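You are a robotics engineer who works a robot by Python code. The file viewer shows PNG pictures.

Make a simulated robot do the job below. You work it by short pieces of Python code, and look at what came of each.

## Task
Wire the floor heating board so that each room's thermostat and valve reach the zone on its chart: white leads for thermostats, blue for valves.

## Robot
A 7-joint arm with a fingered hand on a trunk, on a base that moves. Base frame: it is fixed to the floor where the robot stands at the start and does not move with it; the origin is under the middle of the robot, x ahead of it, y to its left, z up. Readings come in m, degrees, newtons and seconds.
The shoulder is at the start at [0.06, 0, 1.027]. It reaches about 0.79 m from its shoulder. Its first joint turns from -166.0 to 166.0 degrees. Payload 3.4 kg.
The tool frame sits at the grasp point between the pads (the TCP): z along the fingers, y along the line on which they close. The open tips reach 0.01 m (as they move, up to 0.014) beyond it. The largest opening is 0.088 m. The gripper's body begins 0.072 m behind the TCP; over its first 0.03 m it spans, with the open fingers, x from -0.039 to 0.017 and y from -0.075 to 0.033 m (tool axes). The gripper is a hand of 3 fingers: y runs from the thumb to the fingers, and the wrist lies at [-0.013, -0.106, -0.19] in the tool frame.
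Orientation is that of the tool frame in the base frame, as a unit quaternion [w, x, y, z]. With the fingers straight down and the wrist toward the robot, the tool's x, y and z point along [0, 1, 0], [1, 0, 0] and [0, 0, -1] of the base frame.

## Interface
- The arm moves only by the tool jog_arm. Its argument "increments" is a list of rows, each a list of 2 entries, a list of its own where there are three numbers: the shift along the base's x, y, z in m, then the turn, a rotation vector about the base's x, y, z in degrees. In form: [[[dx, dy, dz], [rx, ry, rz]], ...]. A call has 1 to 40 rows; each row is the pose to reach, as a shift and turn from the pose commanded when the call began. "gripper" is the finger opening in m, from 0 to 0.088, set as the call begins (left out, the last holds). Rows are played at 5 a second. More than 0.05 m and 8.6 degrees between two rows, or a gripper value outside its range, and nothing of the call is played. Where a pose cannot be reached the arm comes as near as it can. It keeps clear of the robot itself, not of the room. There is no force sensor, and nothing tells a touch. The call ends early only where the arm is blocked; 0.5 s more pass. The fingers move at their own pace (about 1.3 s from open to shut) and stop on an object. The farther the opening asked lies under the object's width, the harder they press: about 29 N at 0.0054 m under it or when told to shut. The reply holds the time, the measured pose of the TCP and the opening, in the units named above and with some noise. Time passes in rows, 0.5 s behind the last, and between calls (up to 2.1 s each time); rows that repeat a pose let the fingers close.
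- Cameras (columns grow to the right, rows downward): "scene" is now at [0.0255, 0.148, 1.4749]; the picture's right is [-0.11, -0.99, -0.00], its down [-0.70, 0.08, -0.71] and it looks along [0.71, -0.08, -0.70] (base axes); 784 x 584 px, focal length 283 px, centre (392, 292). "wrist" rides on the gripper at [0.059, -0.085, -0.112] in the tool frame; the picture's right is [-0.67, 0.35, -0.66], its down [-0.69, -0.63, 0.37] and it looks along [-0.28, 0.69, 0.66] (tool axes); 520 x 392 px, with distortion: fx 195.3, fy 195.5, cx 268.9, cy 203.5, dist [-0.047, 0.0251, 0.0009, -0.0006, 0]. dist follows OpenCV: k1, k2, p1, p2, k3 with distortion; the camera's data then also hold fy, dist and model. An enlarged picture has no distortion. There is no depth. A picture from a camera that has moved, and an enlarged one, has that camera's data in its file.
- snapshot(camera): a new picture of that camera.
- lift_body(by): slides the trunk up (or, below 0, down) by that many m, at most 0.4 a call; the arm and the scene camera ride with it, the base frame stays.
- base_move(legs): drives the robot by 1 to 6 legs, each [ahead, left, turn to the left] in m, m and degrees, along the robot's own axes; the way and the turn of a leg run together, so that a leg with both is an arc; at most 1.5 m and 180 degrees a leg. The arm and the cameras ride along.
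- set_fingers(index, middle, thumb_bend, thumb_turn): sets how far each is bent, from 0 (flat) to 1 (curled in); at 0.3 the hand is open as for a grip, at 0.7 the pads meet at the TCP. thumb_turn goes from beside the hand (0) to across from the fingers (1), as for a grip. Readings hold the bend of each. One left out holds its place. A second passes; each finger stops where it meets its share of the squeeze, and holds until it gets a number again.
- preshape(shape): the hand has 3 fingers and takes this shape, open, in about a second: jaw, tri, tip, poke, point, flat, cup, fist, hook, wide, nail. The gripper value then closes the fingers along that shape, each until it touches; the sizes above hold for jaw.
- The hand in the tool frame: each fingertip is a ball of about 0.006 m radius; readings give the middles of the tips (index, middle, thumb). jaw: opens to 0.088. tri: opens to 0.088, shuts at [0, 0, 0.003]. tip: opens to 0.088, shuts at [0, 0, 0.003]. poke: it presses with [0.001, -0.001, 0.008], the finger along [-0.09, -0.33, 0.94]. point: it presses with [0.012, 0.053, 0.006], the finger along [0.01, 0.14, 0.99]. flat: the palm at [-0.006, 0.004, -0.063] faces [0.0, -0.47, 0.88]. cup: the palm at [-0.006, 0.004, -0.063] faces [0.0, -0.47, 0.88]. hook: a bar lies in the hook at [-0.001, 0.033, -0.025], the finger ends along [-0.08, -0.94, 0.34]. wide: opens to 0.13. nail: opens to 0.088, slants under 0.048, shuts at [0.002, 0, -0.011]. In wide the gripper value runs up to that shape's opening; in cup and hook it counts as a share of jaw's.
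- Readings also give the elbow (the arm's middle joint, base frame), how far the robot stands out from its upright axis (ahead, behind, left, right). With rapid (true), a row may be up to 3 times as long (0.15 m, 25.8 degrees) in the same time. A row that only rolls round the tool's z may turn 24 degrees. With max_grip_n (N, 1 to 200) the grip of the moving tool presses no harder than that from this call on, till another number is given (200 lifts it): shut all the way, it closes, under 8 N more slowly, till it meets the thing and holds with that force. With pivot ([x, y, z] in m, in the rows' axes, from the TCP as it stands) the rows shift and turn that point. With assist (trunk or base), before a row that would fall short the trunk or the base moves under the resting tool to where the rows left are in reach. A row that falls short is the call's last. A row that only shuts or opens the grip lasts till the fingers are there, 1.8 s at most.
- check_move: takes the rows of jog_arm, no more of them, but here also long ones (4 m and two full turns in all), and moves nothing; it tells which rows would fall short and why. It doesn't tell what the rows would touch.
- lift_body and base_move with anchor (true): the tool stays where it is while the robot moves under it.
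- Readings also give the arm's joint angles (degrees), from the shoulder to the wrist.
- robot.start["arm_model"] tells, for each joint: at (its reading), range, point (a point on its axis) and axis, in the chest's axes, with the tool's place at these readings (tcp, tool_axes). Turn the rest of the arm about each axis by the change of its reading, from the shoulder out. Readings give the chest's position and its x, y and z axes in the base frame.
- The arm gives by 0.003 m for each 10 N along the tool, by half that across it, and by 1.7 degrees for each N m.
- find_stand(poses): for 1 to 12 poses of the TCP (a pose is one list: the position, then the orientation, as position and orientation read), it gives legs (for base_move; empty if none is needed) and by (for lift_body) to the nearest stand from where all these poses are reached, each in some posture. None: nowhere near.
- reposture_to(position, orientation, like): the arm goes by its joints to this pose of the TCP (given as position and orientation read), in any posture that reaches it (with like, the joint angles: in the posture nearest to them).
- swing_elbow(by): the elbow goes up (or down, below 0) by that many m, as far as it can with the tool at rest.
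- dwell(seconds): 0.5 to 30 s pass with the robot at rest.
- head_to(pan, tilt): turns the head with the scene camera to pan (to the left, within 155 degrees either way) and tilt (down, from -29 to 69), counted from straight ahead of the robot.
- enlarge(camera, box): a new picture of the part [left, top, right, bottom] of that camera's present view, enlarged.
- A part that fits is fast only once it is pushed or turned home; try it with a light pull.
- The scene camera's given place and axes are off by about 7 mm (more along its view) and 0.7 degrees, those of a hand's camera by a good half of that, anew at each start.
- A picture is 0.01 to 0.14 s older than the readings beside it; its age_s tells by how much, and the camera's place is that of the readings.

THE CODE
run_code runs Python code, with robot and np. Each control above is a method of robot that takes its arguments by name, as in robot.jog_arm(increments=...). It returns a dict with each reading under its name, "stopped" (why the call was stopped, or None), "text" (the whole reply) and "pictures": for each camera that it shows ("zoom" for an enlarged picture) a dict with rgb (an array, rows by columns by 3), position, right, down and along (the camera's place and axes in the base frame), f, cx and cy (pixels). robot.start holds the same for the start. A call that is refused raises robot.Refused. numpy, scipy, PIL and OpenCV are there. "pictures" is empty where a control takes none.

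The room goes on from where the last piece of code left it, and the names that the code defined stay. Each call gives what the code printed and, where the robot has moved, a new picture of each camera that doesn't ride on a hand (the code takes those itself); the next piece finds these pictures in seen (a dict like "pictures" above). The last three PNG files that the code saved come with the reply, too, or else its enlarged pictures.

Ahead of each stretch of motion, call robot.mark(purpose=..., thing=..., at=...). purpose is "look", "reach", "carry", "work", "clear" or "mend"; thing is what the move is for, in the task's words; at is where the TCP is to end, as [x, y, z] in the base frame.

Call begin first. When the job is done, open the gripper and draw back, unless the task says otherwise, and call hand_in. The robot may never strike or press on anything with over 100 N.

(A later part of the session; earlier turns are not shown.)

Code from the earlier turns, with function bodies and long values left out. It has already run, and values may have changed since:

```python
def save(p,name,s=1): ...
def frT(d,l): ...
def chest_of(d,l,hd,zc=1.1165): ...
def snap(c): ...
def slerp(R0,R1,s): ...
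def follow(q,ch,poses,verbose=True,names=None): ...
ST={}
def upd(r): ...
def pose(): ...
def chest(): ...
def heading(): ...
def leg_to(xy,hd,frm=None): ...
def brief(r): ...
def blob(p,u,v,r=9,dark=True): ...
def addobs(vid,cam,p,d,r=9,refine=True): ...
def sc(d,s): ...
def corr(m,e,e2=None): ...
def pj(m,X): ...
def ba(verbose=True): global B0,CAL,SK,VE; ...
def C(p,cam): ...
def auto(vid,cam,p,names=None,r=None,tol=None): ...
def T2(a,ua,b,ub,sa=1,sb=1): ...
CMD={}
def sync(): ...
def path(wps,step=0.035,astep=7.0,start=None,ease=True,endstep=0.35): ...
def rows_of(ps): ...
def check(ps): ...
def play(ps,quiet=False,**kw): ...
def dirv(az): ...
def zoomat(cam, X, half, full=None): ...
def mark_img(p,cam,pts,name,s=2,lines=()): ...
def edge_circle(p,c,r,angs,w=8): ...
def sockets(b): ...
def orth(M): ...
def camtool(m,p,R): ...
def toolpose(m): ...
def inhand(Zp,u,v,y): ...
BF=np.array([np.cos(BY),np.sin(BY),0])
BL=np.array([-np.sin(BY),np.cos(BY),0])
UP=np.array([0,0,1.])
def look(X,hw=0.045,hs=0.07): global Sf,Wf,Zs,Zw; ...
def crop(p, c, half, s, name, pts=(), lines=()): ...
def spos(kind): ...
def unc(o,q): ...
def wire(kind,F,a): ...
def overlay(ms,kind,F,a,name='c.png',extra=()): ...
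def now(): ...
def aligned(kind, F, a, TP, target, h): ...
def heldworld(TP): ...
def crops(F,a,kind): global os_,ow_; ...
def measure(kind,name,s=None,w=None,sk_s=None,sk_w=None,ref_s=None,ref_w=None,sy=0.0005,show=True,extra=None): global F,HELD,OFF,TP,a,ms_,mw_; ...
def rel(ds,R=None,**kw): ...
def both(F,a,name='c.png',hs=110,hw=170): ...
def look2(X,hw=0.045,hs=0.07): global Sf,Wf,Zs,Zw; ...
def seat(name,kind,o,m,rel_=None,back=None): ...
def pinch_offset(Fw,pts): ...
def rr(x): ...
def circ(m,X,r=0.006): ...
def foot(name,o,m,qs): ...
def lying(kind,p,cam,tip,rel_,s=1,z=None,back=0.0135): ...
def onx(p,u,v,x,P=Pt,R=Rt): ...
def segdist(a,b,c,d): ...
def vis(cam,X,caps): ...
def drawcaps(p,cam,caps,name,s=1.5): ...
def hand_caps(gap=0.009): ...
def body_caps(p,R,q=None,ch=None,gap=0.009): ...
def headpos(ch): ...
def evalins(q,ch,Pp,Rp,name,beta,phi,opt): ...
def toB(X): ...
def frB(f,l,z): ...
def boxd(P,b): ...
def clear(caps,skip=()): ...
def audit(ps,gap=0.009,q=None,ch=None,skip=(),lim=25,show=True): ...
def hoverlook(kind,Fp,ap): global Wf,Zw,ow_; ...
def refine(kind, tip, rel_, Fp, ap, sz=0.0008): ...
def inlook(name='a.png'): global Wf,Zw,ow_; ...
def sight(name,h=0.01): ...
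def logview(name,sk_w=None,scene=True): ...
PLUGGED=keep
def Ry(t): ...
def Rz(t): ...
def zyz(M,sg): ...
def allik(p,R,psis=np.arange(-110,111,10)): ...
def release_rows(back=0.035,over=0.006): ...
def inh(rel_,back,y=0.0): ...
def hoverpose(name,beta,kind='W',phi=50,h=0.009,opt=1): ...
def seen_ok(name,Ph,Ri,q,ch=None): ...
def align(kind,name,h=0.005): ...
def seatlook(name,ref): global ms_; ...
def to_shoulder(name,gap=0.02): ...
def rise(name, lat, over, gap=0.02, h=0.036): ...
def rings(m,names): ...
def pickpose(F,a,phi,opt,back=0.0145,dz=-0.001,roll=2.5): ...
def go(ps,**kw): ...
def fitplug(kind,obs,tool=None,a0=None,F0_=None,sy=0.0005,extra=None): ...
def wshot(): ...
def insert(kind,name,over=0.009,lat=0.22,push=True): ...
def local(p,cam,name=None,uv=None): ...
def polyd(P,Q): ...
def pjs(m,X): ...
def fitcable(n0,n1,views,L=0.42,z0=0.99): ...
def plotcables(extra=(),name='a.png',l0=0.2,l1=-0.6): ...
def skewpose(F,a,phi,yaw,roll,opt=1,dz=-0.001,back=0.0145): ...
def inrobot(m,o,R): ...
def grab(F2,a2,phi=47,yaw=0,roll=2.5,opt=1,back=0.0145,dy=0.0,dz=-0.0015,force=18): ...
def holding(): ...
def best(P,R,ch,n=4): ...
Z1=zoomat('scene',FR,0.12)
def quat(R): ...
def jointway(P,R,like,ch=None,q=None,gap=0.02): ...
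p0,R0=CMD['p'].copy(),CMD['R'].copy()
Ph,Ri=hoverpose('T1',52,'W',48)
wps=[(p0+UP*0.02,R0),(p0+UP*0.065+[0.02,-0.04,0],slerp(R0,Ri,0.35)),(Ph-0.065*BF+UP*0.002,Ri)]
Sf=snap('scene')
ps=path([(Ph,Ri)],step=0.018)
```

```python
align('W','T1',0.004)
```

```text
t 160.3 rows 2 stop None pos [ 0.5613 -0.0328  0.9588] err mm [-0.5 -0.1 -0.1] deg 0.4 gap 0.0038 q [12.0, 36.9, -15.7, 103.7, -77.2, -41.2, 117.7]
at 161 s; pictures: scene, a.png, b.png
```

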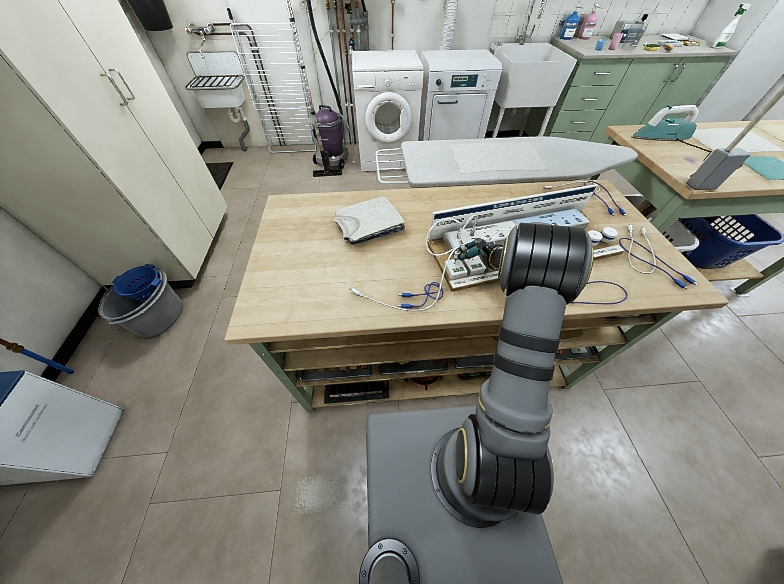

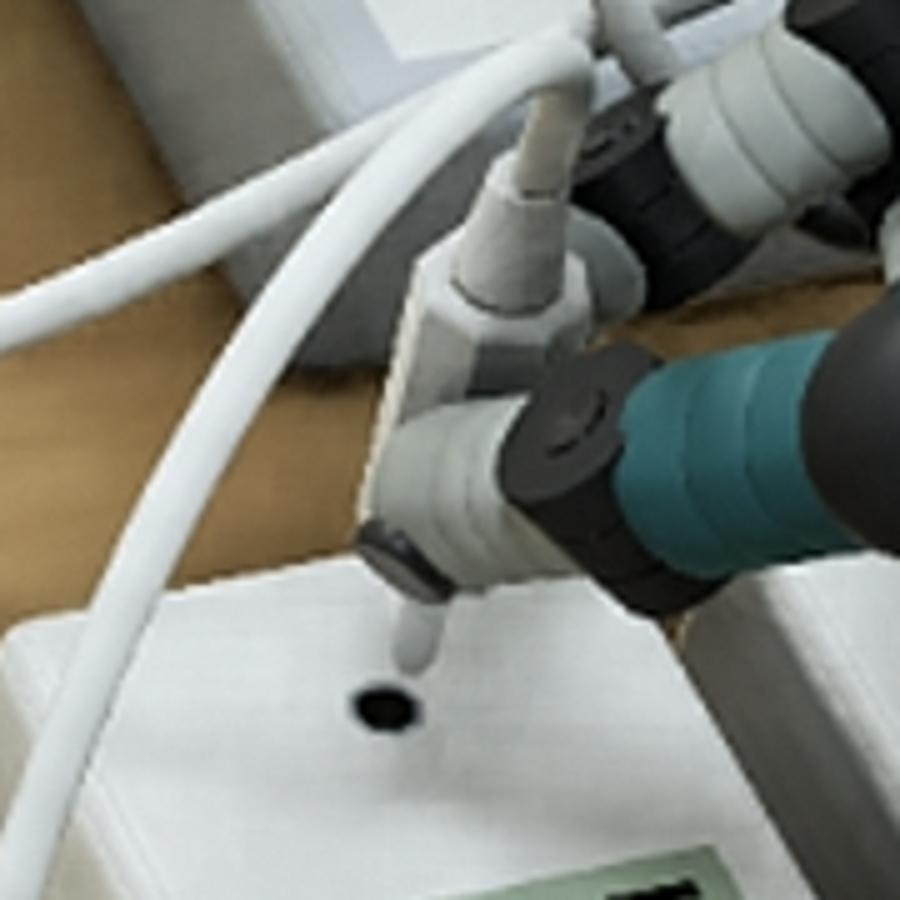

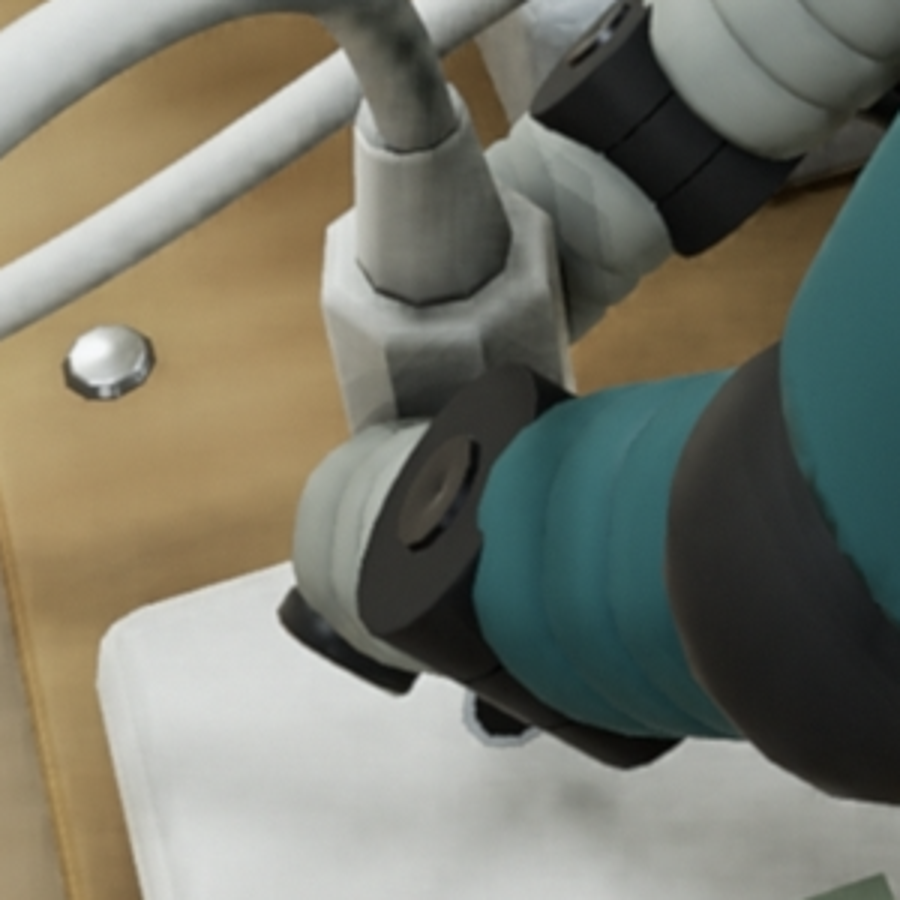

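```python
measure('W','T1',s=dict(tip=(415,651),rel=(533,173),back=(504,280)),w=dict(rel=(411,119),back=(437,257)),sk_w=(505,708),sk_s=(387,708),sy=0.0012)
```

```text
scene socket shift mm [ 0.186  -0.0752]
wrist socket shift mm [0.3447 0.0336]
res [-0.1  0.4  0.1  1.6  0.9  0.3 -0.3  0.3 -0.5 -1.8  0.4  0.3  0.4] sd mm [0.52 0.14 0.51]
axis in tool [-0.7386  0.0609  0.6714] phi 47.8 pinch behind face 0.0146 outward 0.0012
pin end - socket mm [ 0.5887 -1.0331  3.9174] axis [ 0.0029 -0.0066 -1.    ]
at 161 s; pictures: c.png
```

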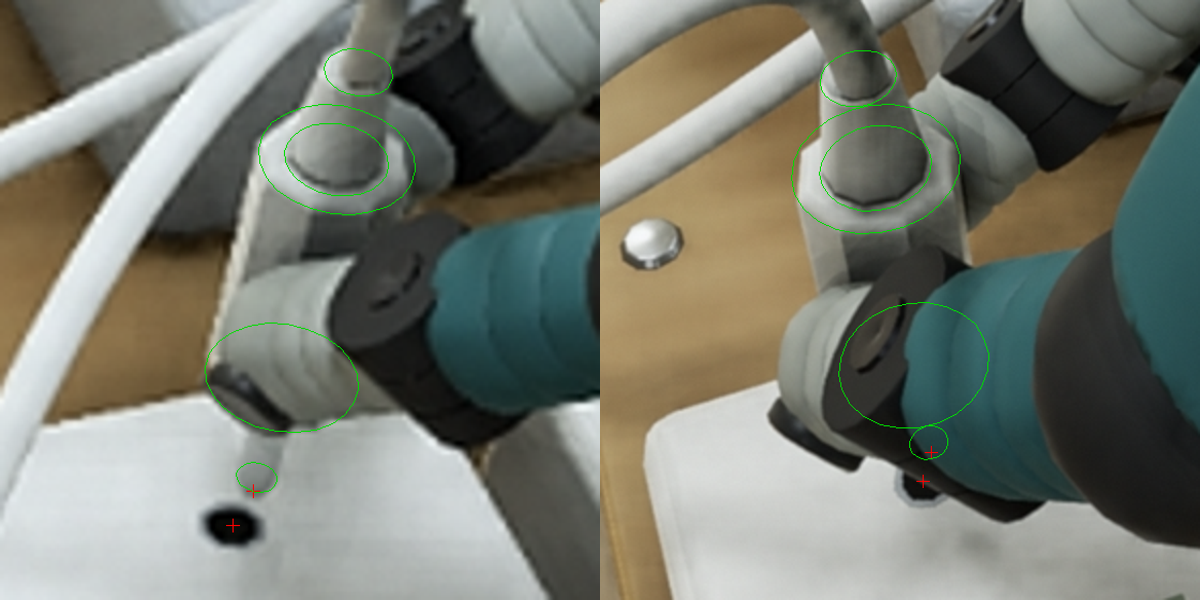

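```python
robot.mark(purpose='work',thing='white plug into the HALL thermostat',at=(CMD['p']-UP*0.018).tolist())
ok=insert('W','T1');print(ok);seatlook('T1','T2')
```

```text
t 161.9 rows 5 stop None pos [ 0.5603 -0.0321  0.9502] err mm [-0.9 -0.4  1.2] deg 0.4 gap 0.0039 q [12.2, 38.2, -15.3, 103.7, -75.4, -41.4, 115.7]
entered: moved [-1.   0.7 -8.6] asked [-0.5887  1.0331 -9.9174]
t 163.2 rows 6 stop None pos [ 0.5607 -0.0312  0.9372] err mm [-0.8 -1.5  5.2] deg 0.3 gap 0.0027 q [12.6, 40.2, -14.7, 103.4, -72.8, -41.8, 112.9]
pushed: moved [  0.4   0.9 -13. ] asked [  0.302    1.9568 -17.    ] [[0.0014, 0.0083, 0.0042], [-0.008, -0.0027, -0.0493], [-0.0006, -0.0084, 0.0019]]
True
scene SOCKET NOT FOUND
at 163 s; pictures: scene, b.png, a.png
```

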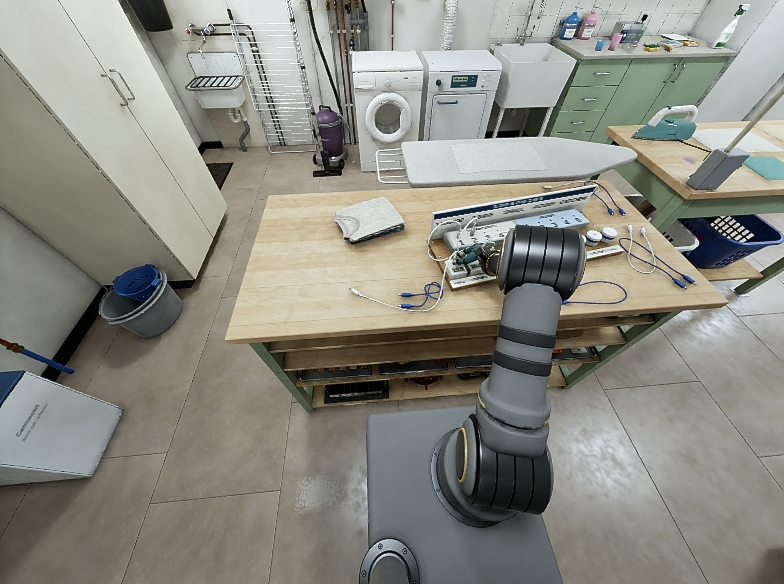

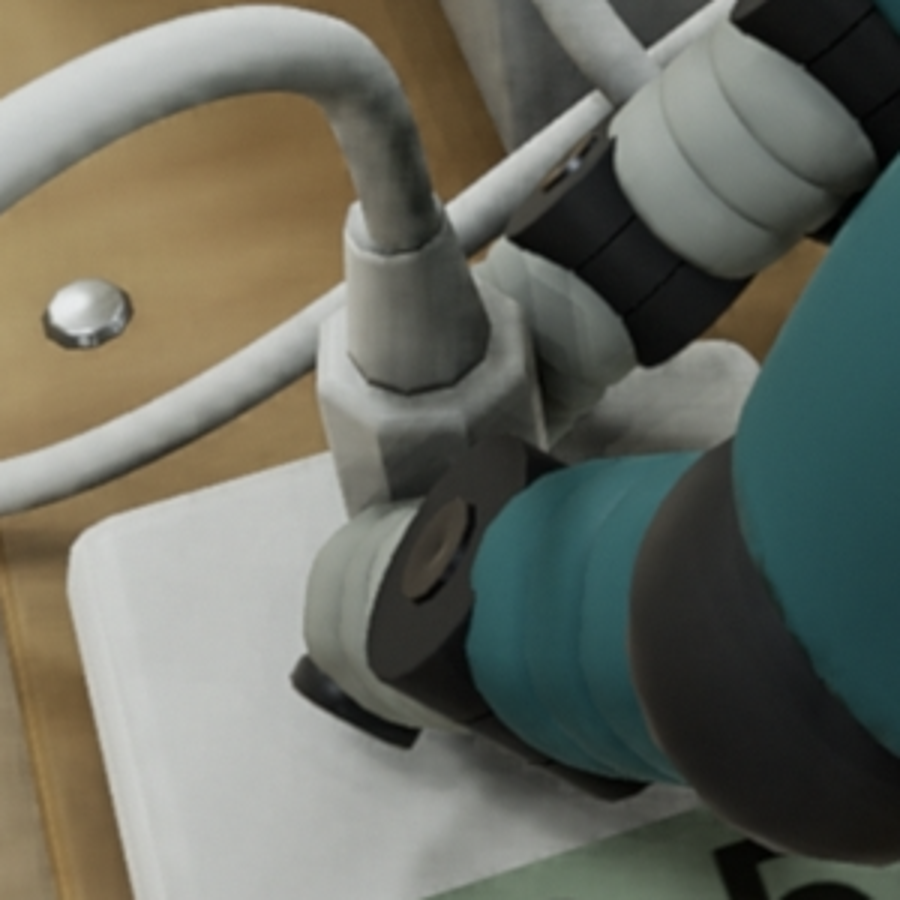

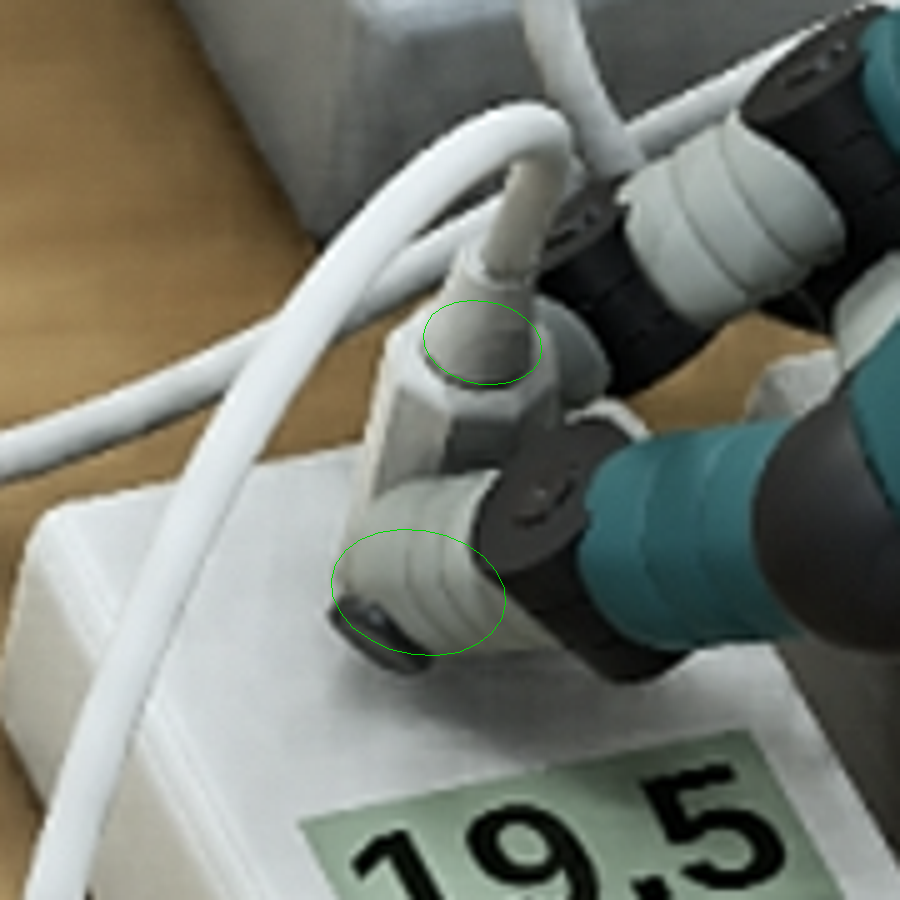

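```python
PLUGGED.add('T1')
Z1=zoomat('scene',np.array([0.45,0.19,0.886]),0.13,Sf);save(Z1,'a.png',1.5)
```

```text
Traceback (most recent call last):
  File "code128", line 2, in <module>
    PLUGGED.add('T1')
    ^^^^^^^^^^^
AttributeError: 'dict' object has no attribute 'add'
at 163 s; pictures: none, as the robot has not moved
```

```python
print(PLUGGED);PLUGGED=set(PLUGGED)|{'T1'}
Z1=zoomat('scene',np.array([0.45,0.19,0.886]),0.13,Sf);save(Z1,'a.png',1.5)
```

```text
{'ZT1': 'W', 'T3': 'W', 'ZT2': 'W', 'T4': 'W'}
at 163 s; pictures: a.png
```

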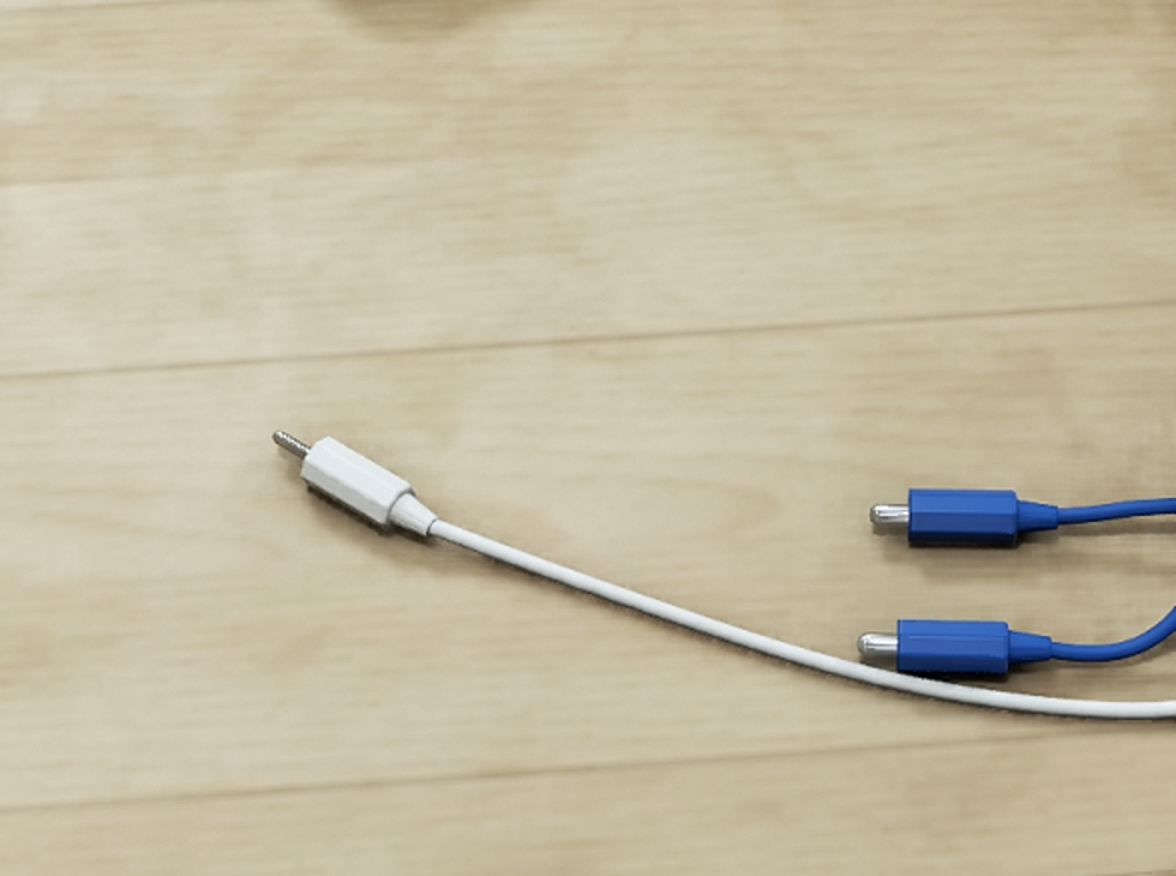

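```python
Fp,ap,az=lying('W',Z1,'scene',(280,437),(432,527),1.5)
Pp,Rp=pickpose(Fp,ap,47,1);q0=np.array(ST['joint angles'])
pre,bk=release_rows();B1_=(bk[0]+UP*0.045,bk[1])
for d,l,hd in((-0.33,-0.55,15.5),(-0.30,-0.55,15.5),(-0.27,-0.55,15.5),(-0.30,-0.60,15.5),(-0.27,-0.60,15.5)):
    c=chest_of(d,l,hd,1.1067);print(d,l)
    Ph,Ri=hoverpose('ZT3',62,'W',48)
    o=follow(q0,c,[(Pp+UP*0.09,Rp),(Pp,Rp),(Pp+UP*0.14+[0.08,-0.1,0],slerp(Rp,Ri,0.6)),(Ph+UP*0.06,Ri),(Ph,Ri)])
    seen_ok('ZT3',Ph,Ri,o[-1][0],c)
```

```text
len 0.0478 (model 0.0483) az 65.8 face [0.4312 0.2533 0.886 ] table [ 0.1268 -0.3276]
-0.33 -0.55
   0 [ -11.   29.   -5.  107. -115.  -70.   -7.] err 0.0000 0.0000 m 36 elbow [ 0.25 -0.    1.32]
   1 [ -10.   43.   -4.  105. -109.  -65.  -19.] err 0.0000 0.0000 m 41 elbow [0.29 0.02 1.27]
   2 [  8.  23.  -7. 120. -81. -68.  54.] err 0.0000 0.0000 m 27 elbow [ 0.24 -0.05  1.33]
   3 [ 25.  56. -23.  59. -97. -66. 141.] err 0.0000 0.0000 m 31 elbow [ 0.34 -0.12  1.23]
   4 [ 26.  62. -22.  59. -93. -63. 134.] err 0.0000 0.0000 m 34 elbow [ 0.35 -0.12  1.2 ]
vis [(np.float64(16.7), 'tip'), (np.float64(9.4), 'tip'), (np.float64(13.6), 'finger')]
-0.3 -0.55
   0 [ -10.   24.   -3.  115. -114.  -67.  -10.] err 0.0000 0.0000 m 32 elbow [ 0.26 -0.    1.33]
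   1 [ -10.   39.   -3.  113. -108.  -63.  -23.] err 0.0000 0.0000 m 33 elbow [0.31 0.02 1.29]
   2 [  9.  19.  -7. 127. -81. -69.  51.] err 0.0000 0.0000 m 20 elbow [ 0.25 -0.05  1.34]
   3 [ 26.  49. -23.  70. -97. -66. 135.] err 0.0000 0.0000 m 24 elbow [ 0.35 -0.11  1.25]
   4 [ 27.  56. -21.  70. -92. -64. 128.] err 0.0000 0.0000 m 40 elbow [ 0.37 -0.12  1.23]
vis [(np.float64(16.1), 'tip'), (np.float64(9.0), 'tip'), (np.float64(13.8), 'finger')]
-0.27 -0.55
   0 [ -10.   19.   -2.  122. -113.  -66.  -12.] err 0.0000 0.0000 m 25 elbow [ 0.27 -0.    1.34]
   1 [  -9.   35.   -1.  120. -106.  -61.  -27.] err 0.0000 0.0000 m 25 elbow [0.33 0.02 1.3 ]
   2 [ 10.  14.  -7. 134. -82. -70.  48.] err 0.0000 0.0000 m 13 elbow [ 0.26 -0.05  1.35]
   3 [ 26.  44. -23.  79. -97. -67. 130.] err 0.0000 0.0000 m 18 elbow [ 0.37 -0.1   1.27]
   4 [ 28.  51. -21.  79. -92. -65. 123.] err 0.0000 0.0000 m 46 elbow [ 0.38 -0.11  1.25]
vis [(np.float64(15.6), 'tip'), (np.float64(8.6), 'tip'), (np.float64(13.9), 'finger')]
-0.3 -0.6
   0 [ -17.   25.   -2.  112. -110.  -63.   -6.] err 0.0000 0.0000 m 32 elbow [ 0.27 -0.03  1.33]
   1 [ -16.   40.   -1.  110. -103.  -59.  -20.] err 0.0000 0.0000 m 35 elbow [ 0.32 -0.01  1.28]
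   2 [  3.  17.  -3. 129. -74. -63.  49.] err 0.0000 0.0000 m 18 elbow [ 0.26 -0.09  1.35]
   3 [ 21.  42. -21.  82. -96. -60. 132.] err 0.0000 0.0000 m 21 elbow [ 0.35 -0.14  1.28]
   4 [ 22.  49. -19.  82. -90. -58. 124.] err 0.0000 0.0000 m 44 elbow [ 0.37 -0.14  1.25]
vis [(np.float64(15.3), 'tip'), (np.float64(8.3), 'tip'), (np.float64(13.7), 'finger')]
-0.27 -0.6
   0 [ -16.   21.   -0.  120. -109.  -61.   -9.] err 0.0000 0.0000 m 27 elbow [ 0.29 -0.03  1.34]
   1 [ -15.   37.    1.  118. -101.  -57.  -24.] err 0.0000 0.0000 m 28 elbow [ 0.34 -0.    1.3 ]
   2 [  4.  12.  -3. 136. -73. -64.  46.] err 0.0000 0.0000 m 11 elbow [ 0.27 -0.08  1.35]
   3 [ 22.  37. -21.  90. -96. -61. 127.] err 0.0000 0.0000 m 14 elbow [ 0.36 -0.13  1.29]
   4 [ 23.  44. -18.  90. -90. -59. 119.] err 0.0000 0.0000 m 49 elbow [ 0.38 -0.14  1.27]
vis [(np.float64(14.7), 'tip'), (np.float64(7.8), 'tip'), (np.float64(13.8), 'finger')]
at 163 s; pictures: none, as the robot has not moved
```

```python
def leave(wps,gripper=0.024,step=0.04,astep=8,run=True,**kw):
    pre,bk=release_rows();up=(bk[0]+UP*0.045,bk[1])
    ps=pre+path([bk,up]+wps,step=step,astep=astep,start=pre[-1])
    audit(ps,gap=0.02,skip=kw.get('skip',()))
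    if run: go(ps,gripper=gripper)
    return ps
st=(-0.31,-0.57);D=np.r_[frT(*st)-chest()[0][:2],0];print(D)
robot.mark(purpose='clear',thing='white plug in the HALL thermostat',at=(Pp+UP*0.10-D).tolist())
ps=leave([(Pp+UP*0.14-D+[0.04,-0.1,0],slerp(CMD['R'],Rp,0.65)),(Pp+UP*0.10-D,Rp)],skip=('T1',))
robot.mark(purpose='reach',thing='free plug of the white HALL lead',at=(Pp+UP*0.03).tolist())
r=upd(robot.base_move(legs=[leg_to(frT(*st),15.5)]));brief(r);now()
Sf=snap('scene');save(zoomat('scene',SK['T2']+UP*0.03,0.2,Sf),'c.png',1.5);Z1=zoomat('scene',Fp,0.1,Sf);save(Z1,'a.png',1.5)
```

```text
[0.1021 0.008  0.    ]
rows 29 end q [  -4.   25.    7.  111. -117.  -64.   -5.] err 0.0000 margin 22 max dq 9 min|q6| 42 {'therm': (4.2, 'tip', 0)}
t 169.4 rows 29 stop None pos [0.3206 0.2309 0.9874] err mm [-1.9  0.5  0. ] deg 0.4 gap 0.0263 q [-8.0, 24.7, 2.0, 111.3, -115.1, -65.7, -5.2]
t 170.6 stop None pos [0.4212, 0.2373, 0.9891] gap 0.0263 q [-8.0, 24.6, 2.0, 111.4, -115.1, -65.7, -5.2] chest [0.0726, -0.0958, 1.1073] hd 15.4
at 171 s; pictures: scene, c.png, a.png
```

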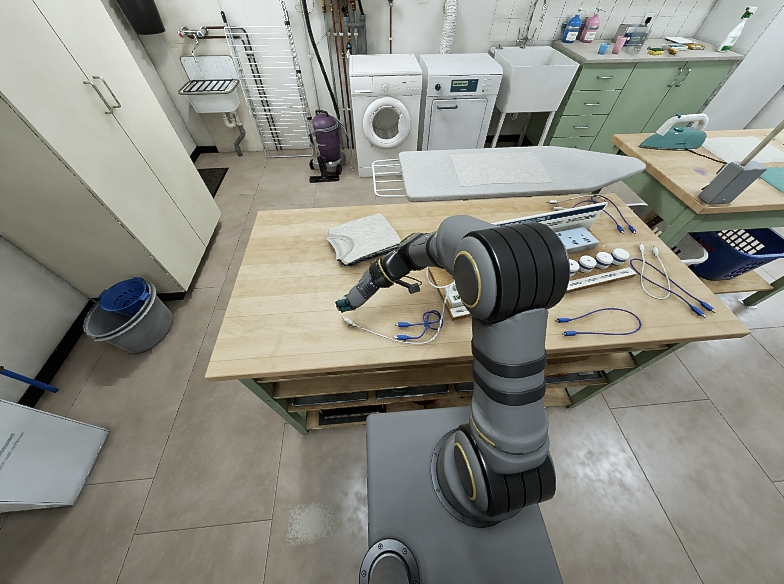

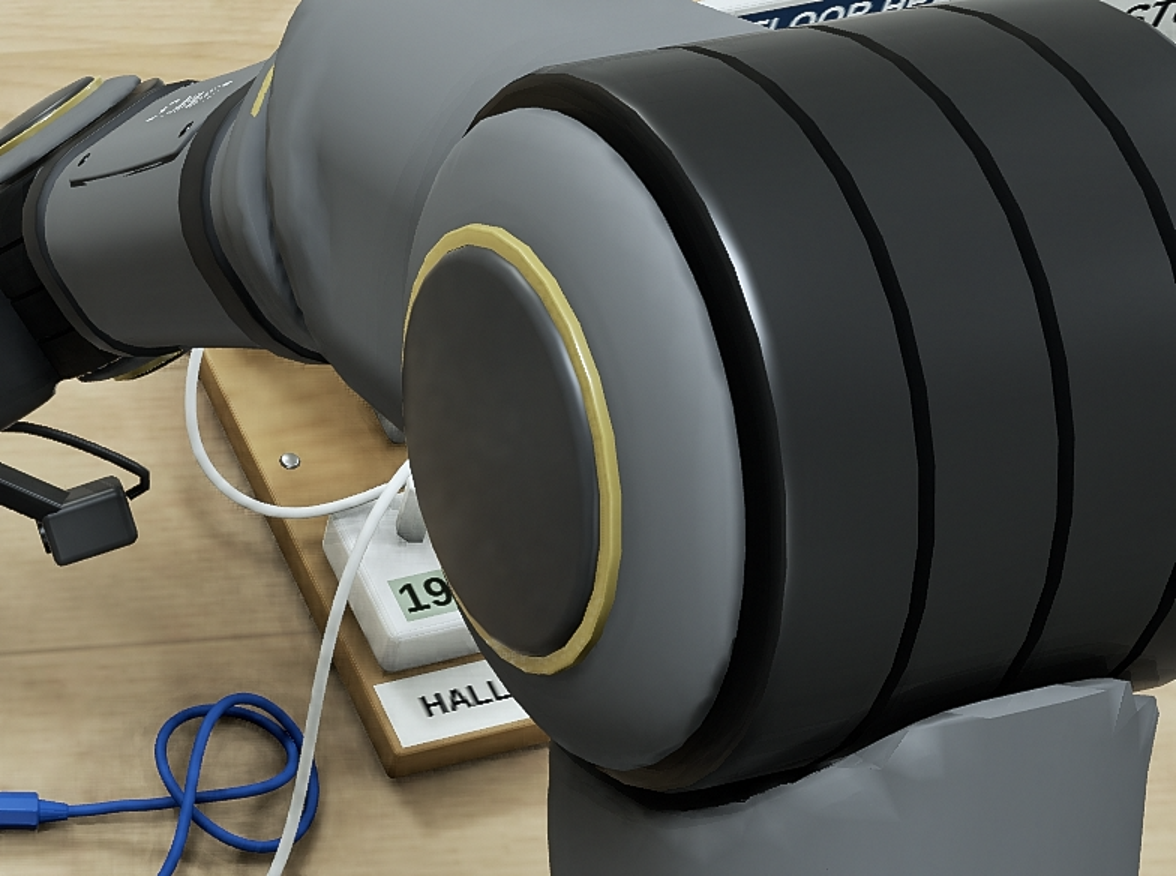

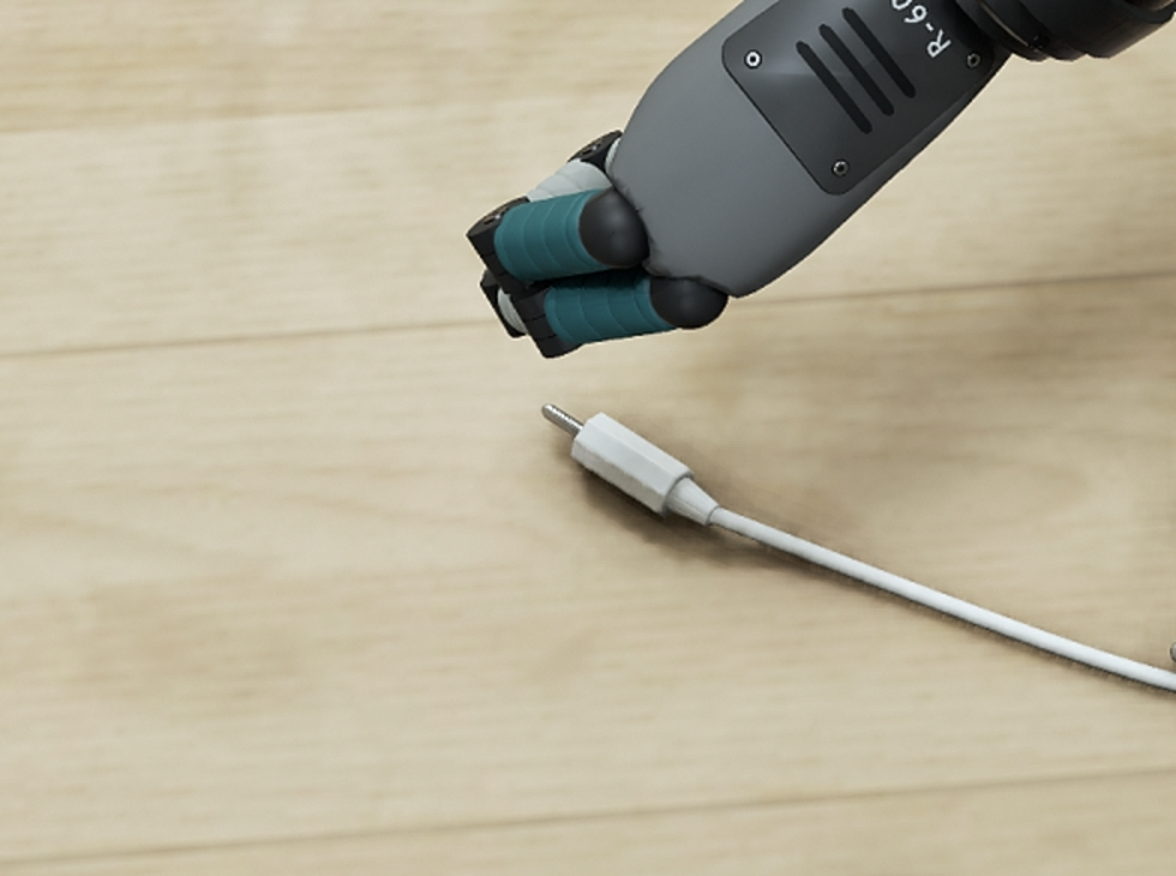

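```python
Fp,ap,az=lying('W',Z1,'scene',(550,412),(713,516),1.5)
Pp,Rp=pickpose(Fp,ap,47,1)
ps=path([(Pp+UP*0.03,Rp)],step=0.025);audit(ps);go(ps);hoverlook('W',Fp,ap)
```

```text
len 0.0477 (model 0.0483) az 66.0 face [0.431  0.2531 0.886 ] table [ 0.1266 -0.3277]
rows 5 end q [ -11.   36.   -2.  110. -110.  -63.  -16.] err 0.0000 margin 35 max dq 3 min|q6| 63 {}
t 172.2 rows 5 stop None pos [0.4265 0.2393 0.9187] err mm [2.  1.1 1.3] deg 0.4 gap 0.0263 q [-7.3, 36.5, 2.7, 109.3, -111.8, -61.8, -15.1]
at 172 s; pictures: scene, a.png
```

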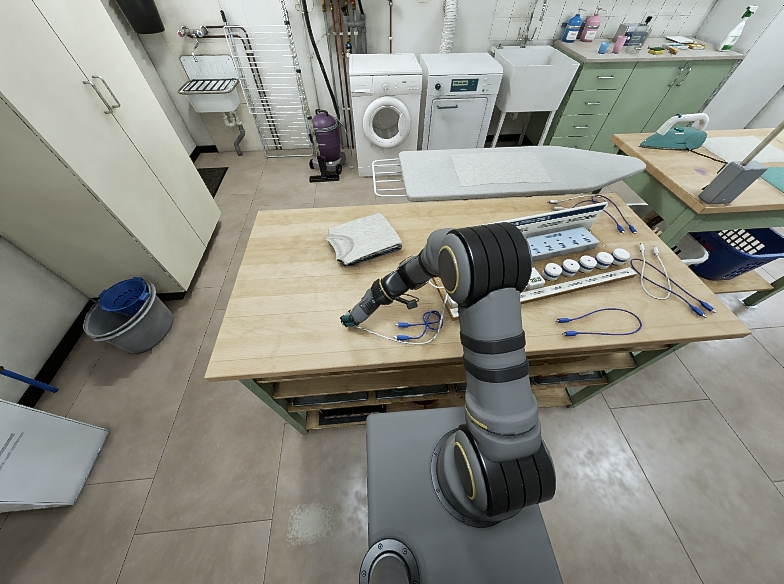

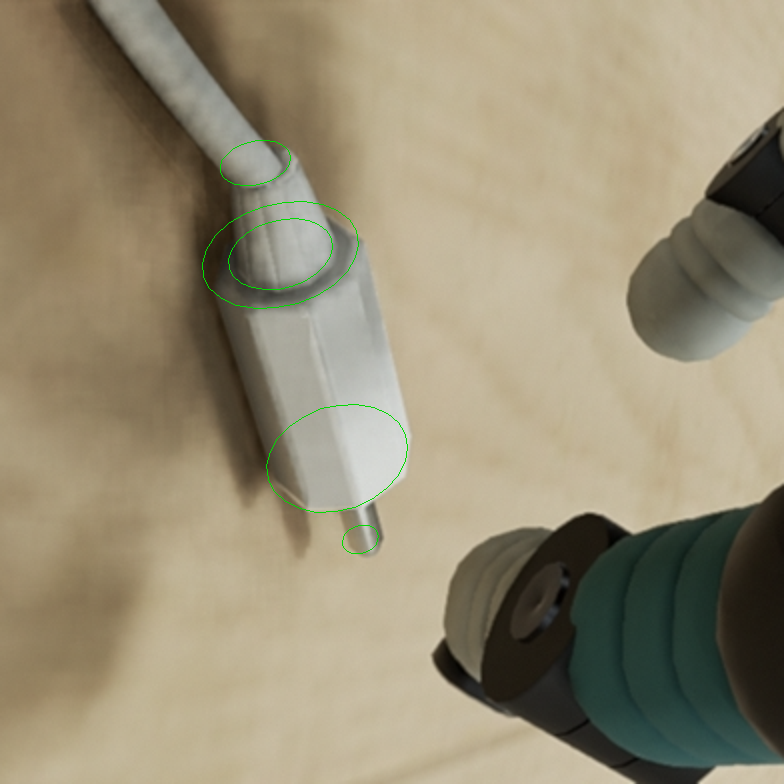

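```python
F2,a2=refine('W',(367,539),(263,167),Fp,ap)
grab(F2,a2,dz=-0.002,force=20);print(holding())
```

```text
shift mm [-0.2091  0.6903  0.3609] daz 0.3 res [ 0.1  0.1 -0.2 -0.2 -0.2  0.6  0.5  0.2]
t 173.4 rows 4 stop None pos [0.4231 0.2372 0.8878] err mm [-1.2 -1.6  1. ] deg 0.4 gap 0.0263 q [-7.2, 40.6, 3.1, 109.1, -110.2, -59.4, -19.5]
t 174.8 rows 3 stop None pos [0.4228 0.2381 0.8882] err mm [-1.5 -0.7  1.4] deg 0.3 gap 0.0062 q [-7.1, 40.8, 3.1, 109.0, -110.1, -59.7, -19.7]
[[-0.0001, 0.0089, 0.0036], [-0.0071, -0.0025, -0.041], [-0.001, -0.0108, 0.0018]]
tips apart 0.0197 [-0.0001  0.0089  0.0036] [-0.001  -0.0108  0.0018]
True
at 175 s; pictures: scene, a.png
```

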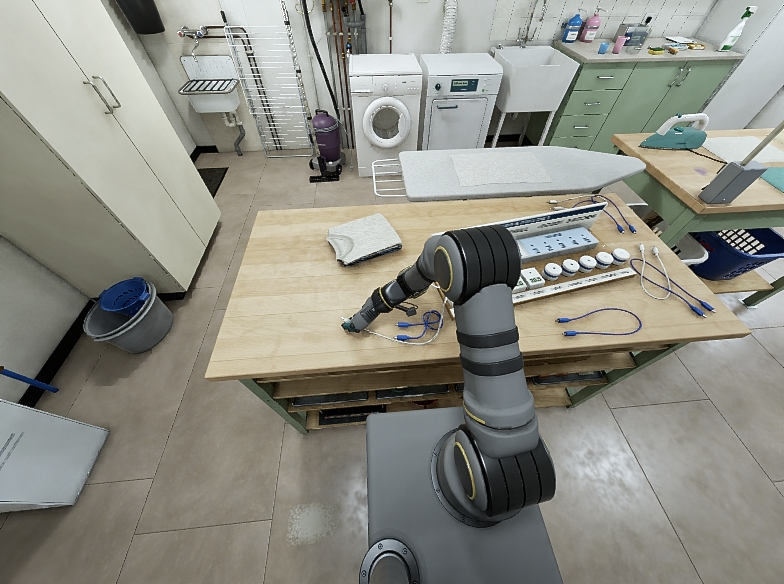

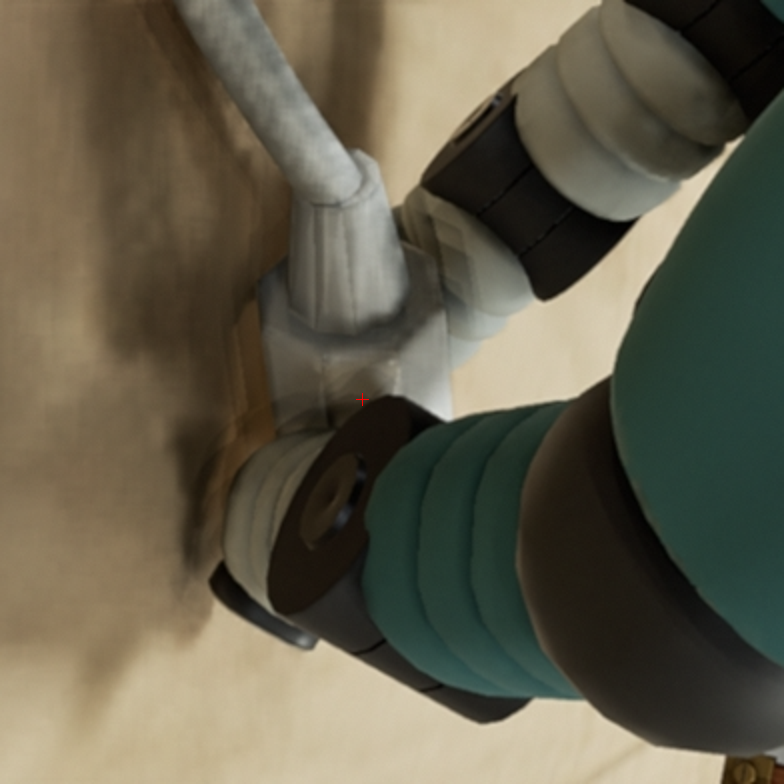

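```python
inh((338,180),(352,305))
p0,R0=CMD['p'].copy(),CMD['R'].copy();Ph,Ri=hoverpose('ZT3',62,'W',48)
robot.mark(purpose='carry',thing='white HALL lead to zone 3 thermostat socket',at=Ph.tolist())
wps=[(p0+UP*0.02,R0),(np.array([0.475,0.17,1.0]),slerp(R0,Ri,0.3)),(np.array([0.60,0.02,1.075]),slerp(R0,Ri,0.8)),(Ph+UP*0.075-0.012*BF,Ri),(Ph+UP*0.03,Ri),(Ph,Ri)]
ps=path(wps,step=0.035,astep=8);Q=audit(ps);seen_ok('ZT3',Ph,Ri,Q[-1])
go(ps);print(holding());sight('ZT3')
```

```text
len 0.0114 phi 46.4 off -0.0000 behind back 0.0094
rows 26 end q [ 25.  55. -20.  72. -92. -62. 128.] err 0.0000 margin 31 max dq 9 min|q6| 61 {'sign': (20.6, 'finger', 24), 'table': (17.6, 'tip', 0)}
vis [(np.float64(16.0), 'tip'), (np.float64(8.8), 'tip'), (np.float64(13.7), 'finger')]
t 180.7 rows 26 stop None pos [ 0.7119 -0.1207  0.971 ] err mm [ 0.4 -0.5  1.8] deg 0.3 gap 0.0064 q [25.6, 54.9, -18.4, 71.0, -93.6, -60.9, 128.7]
tips apart 0.0189 [0.0007 0.0081 0.0038] [-0.001  -0.0108  0.0018]
True
at 181 s; pictures: scene, a.png, b.png, c.png
```

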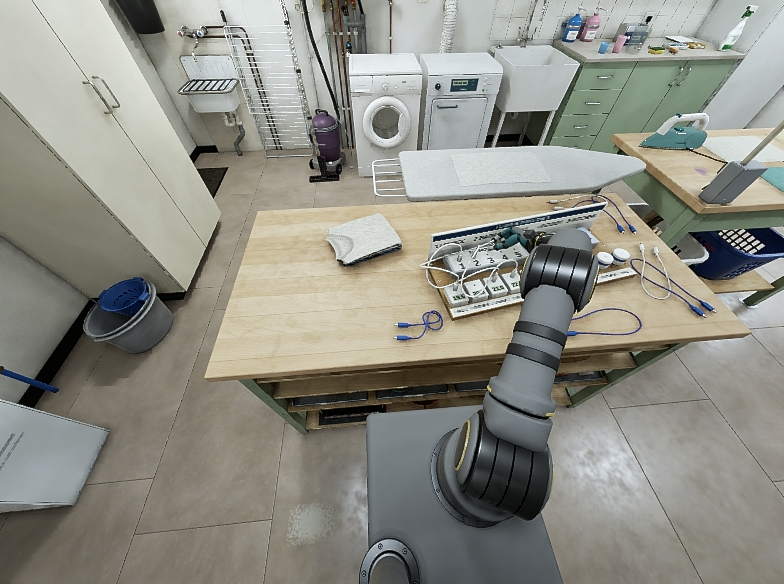

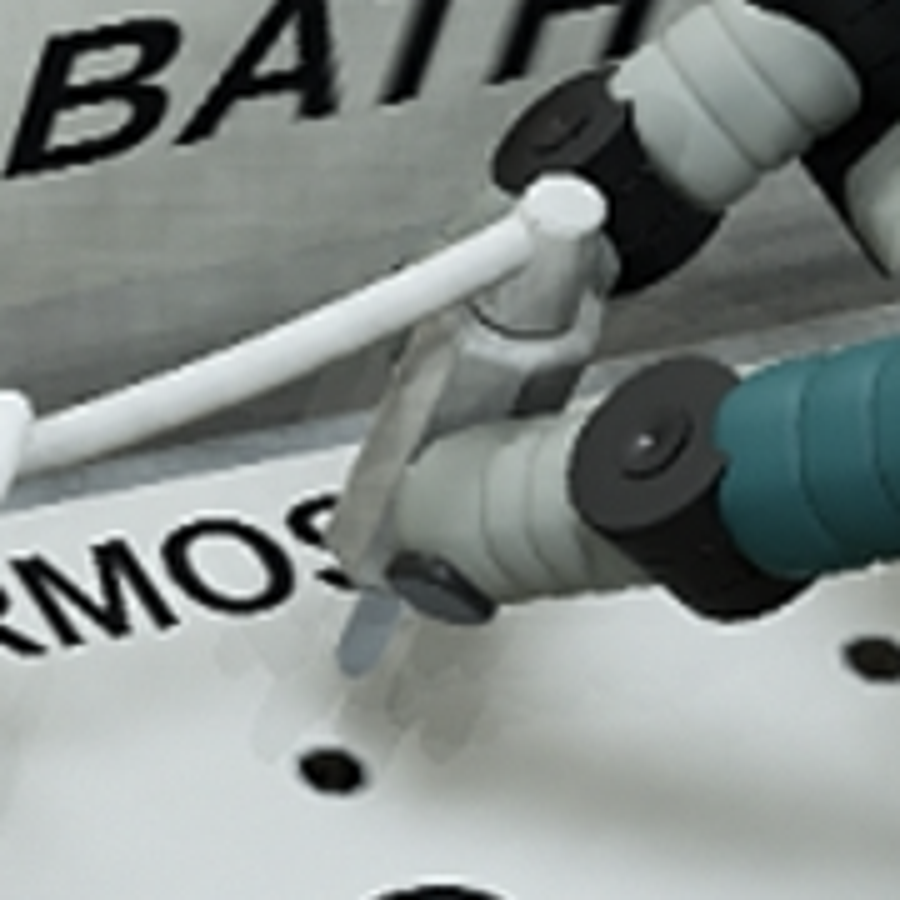

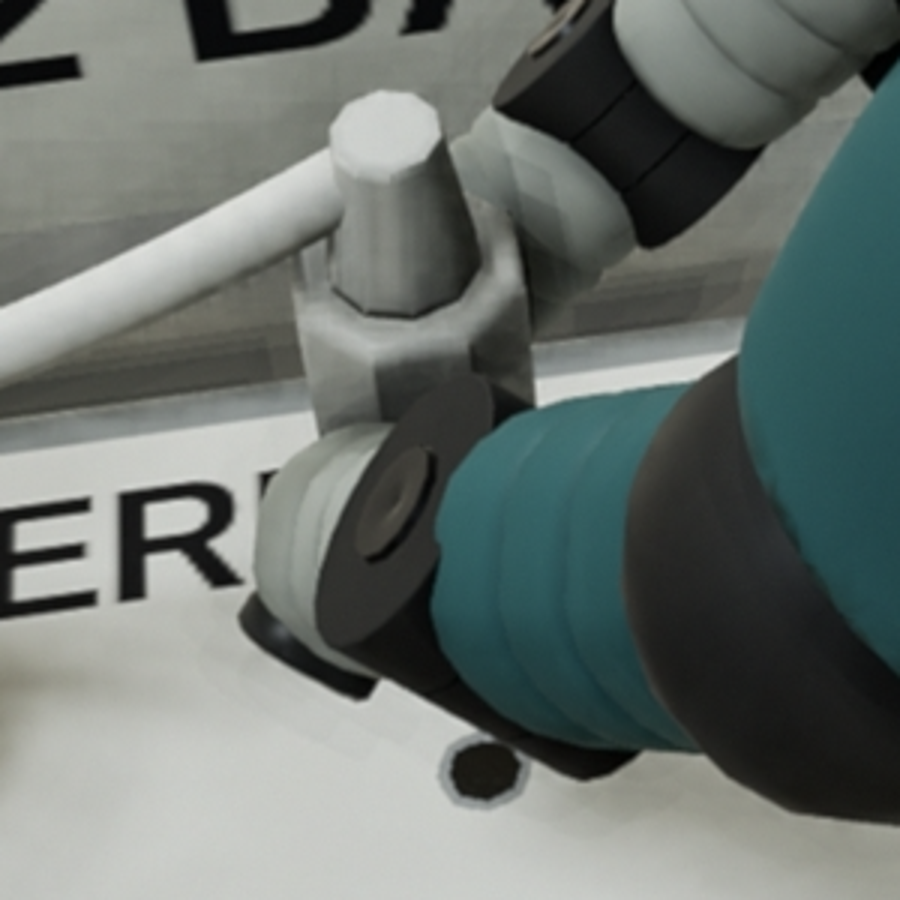

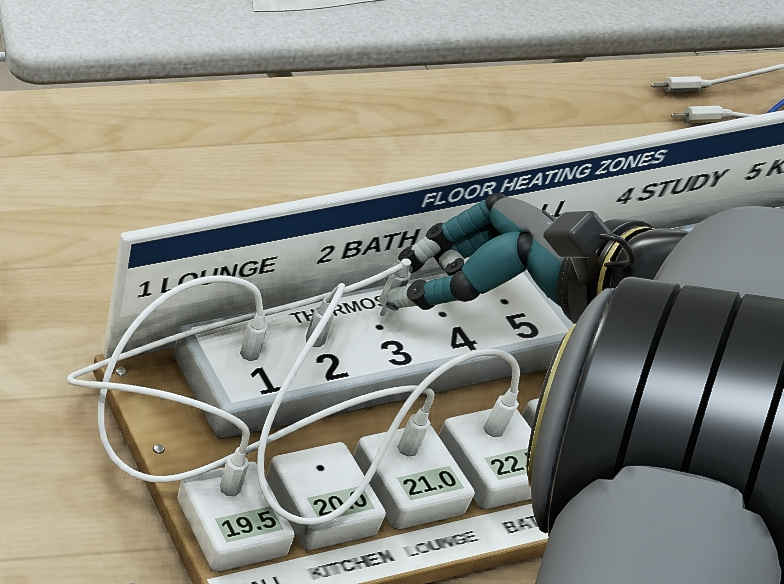

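```python
measure('W','ZT3',s=dict(tip=(359,655),rel=(566,203),back=(534,303)),w=dict(rel=(385,135),back=(405,268)),sk_w=(484,770),sk_s=(332,771),sy=0.0012)
```

```text
scene socket shift mm [-0.005   0.0161]
wrist socket shift mm [-1.137  -0.7774]
res [ 0.3  0.3  1.6  0.4 -1.7 -0.3  0.1  0.7 -0.3 -1.   0.4  0.2  0.4] sd mm [0.37 0.15 0.31]
axis in tool [-0.7119  0.0669  0.6991] phi 45.6 pinch behind face 0.0155 outward 0.0009
pin end - socket mm [1.0553 0.9339 9.3478] axis [ 0.0662  0.0423 -0.9969]
at 181 s; pictures: c.png
```

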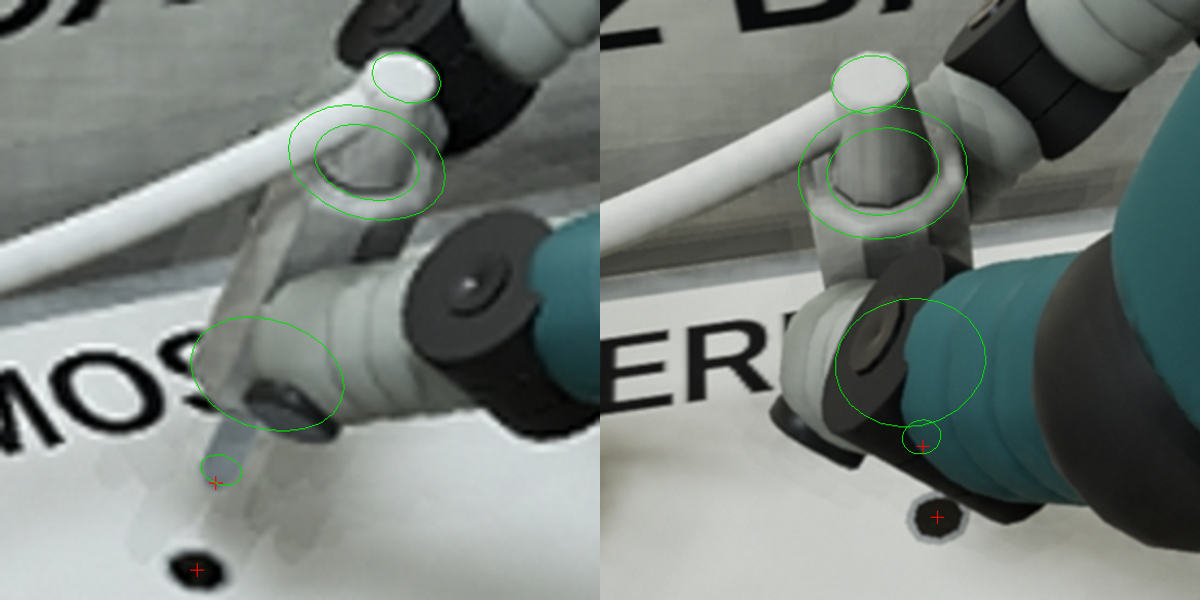

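```python
align('W','ZT3',0.004)
```

```text
t 181.6 rows 2 stop None pos [ 0.7123 -0.1198  0.964 ] err mm [-0.2  0.  -0. ] deg 0.3 gap 0.0064 q [23.7, 55.8, -20.7, 68.4, -97.7, -60.4, 134.2]
at 182 s; pictures: scene, a.png, b.png
```

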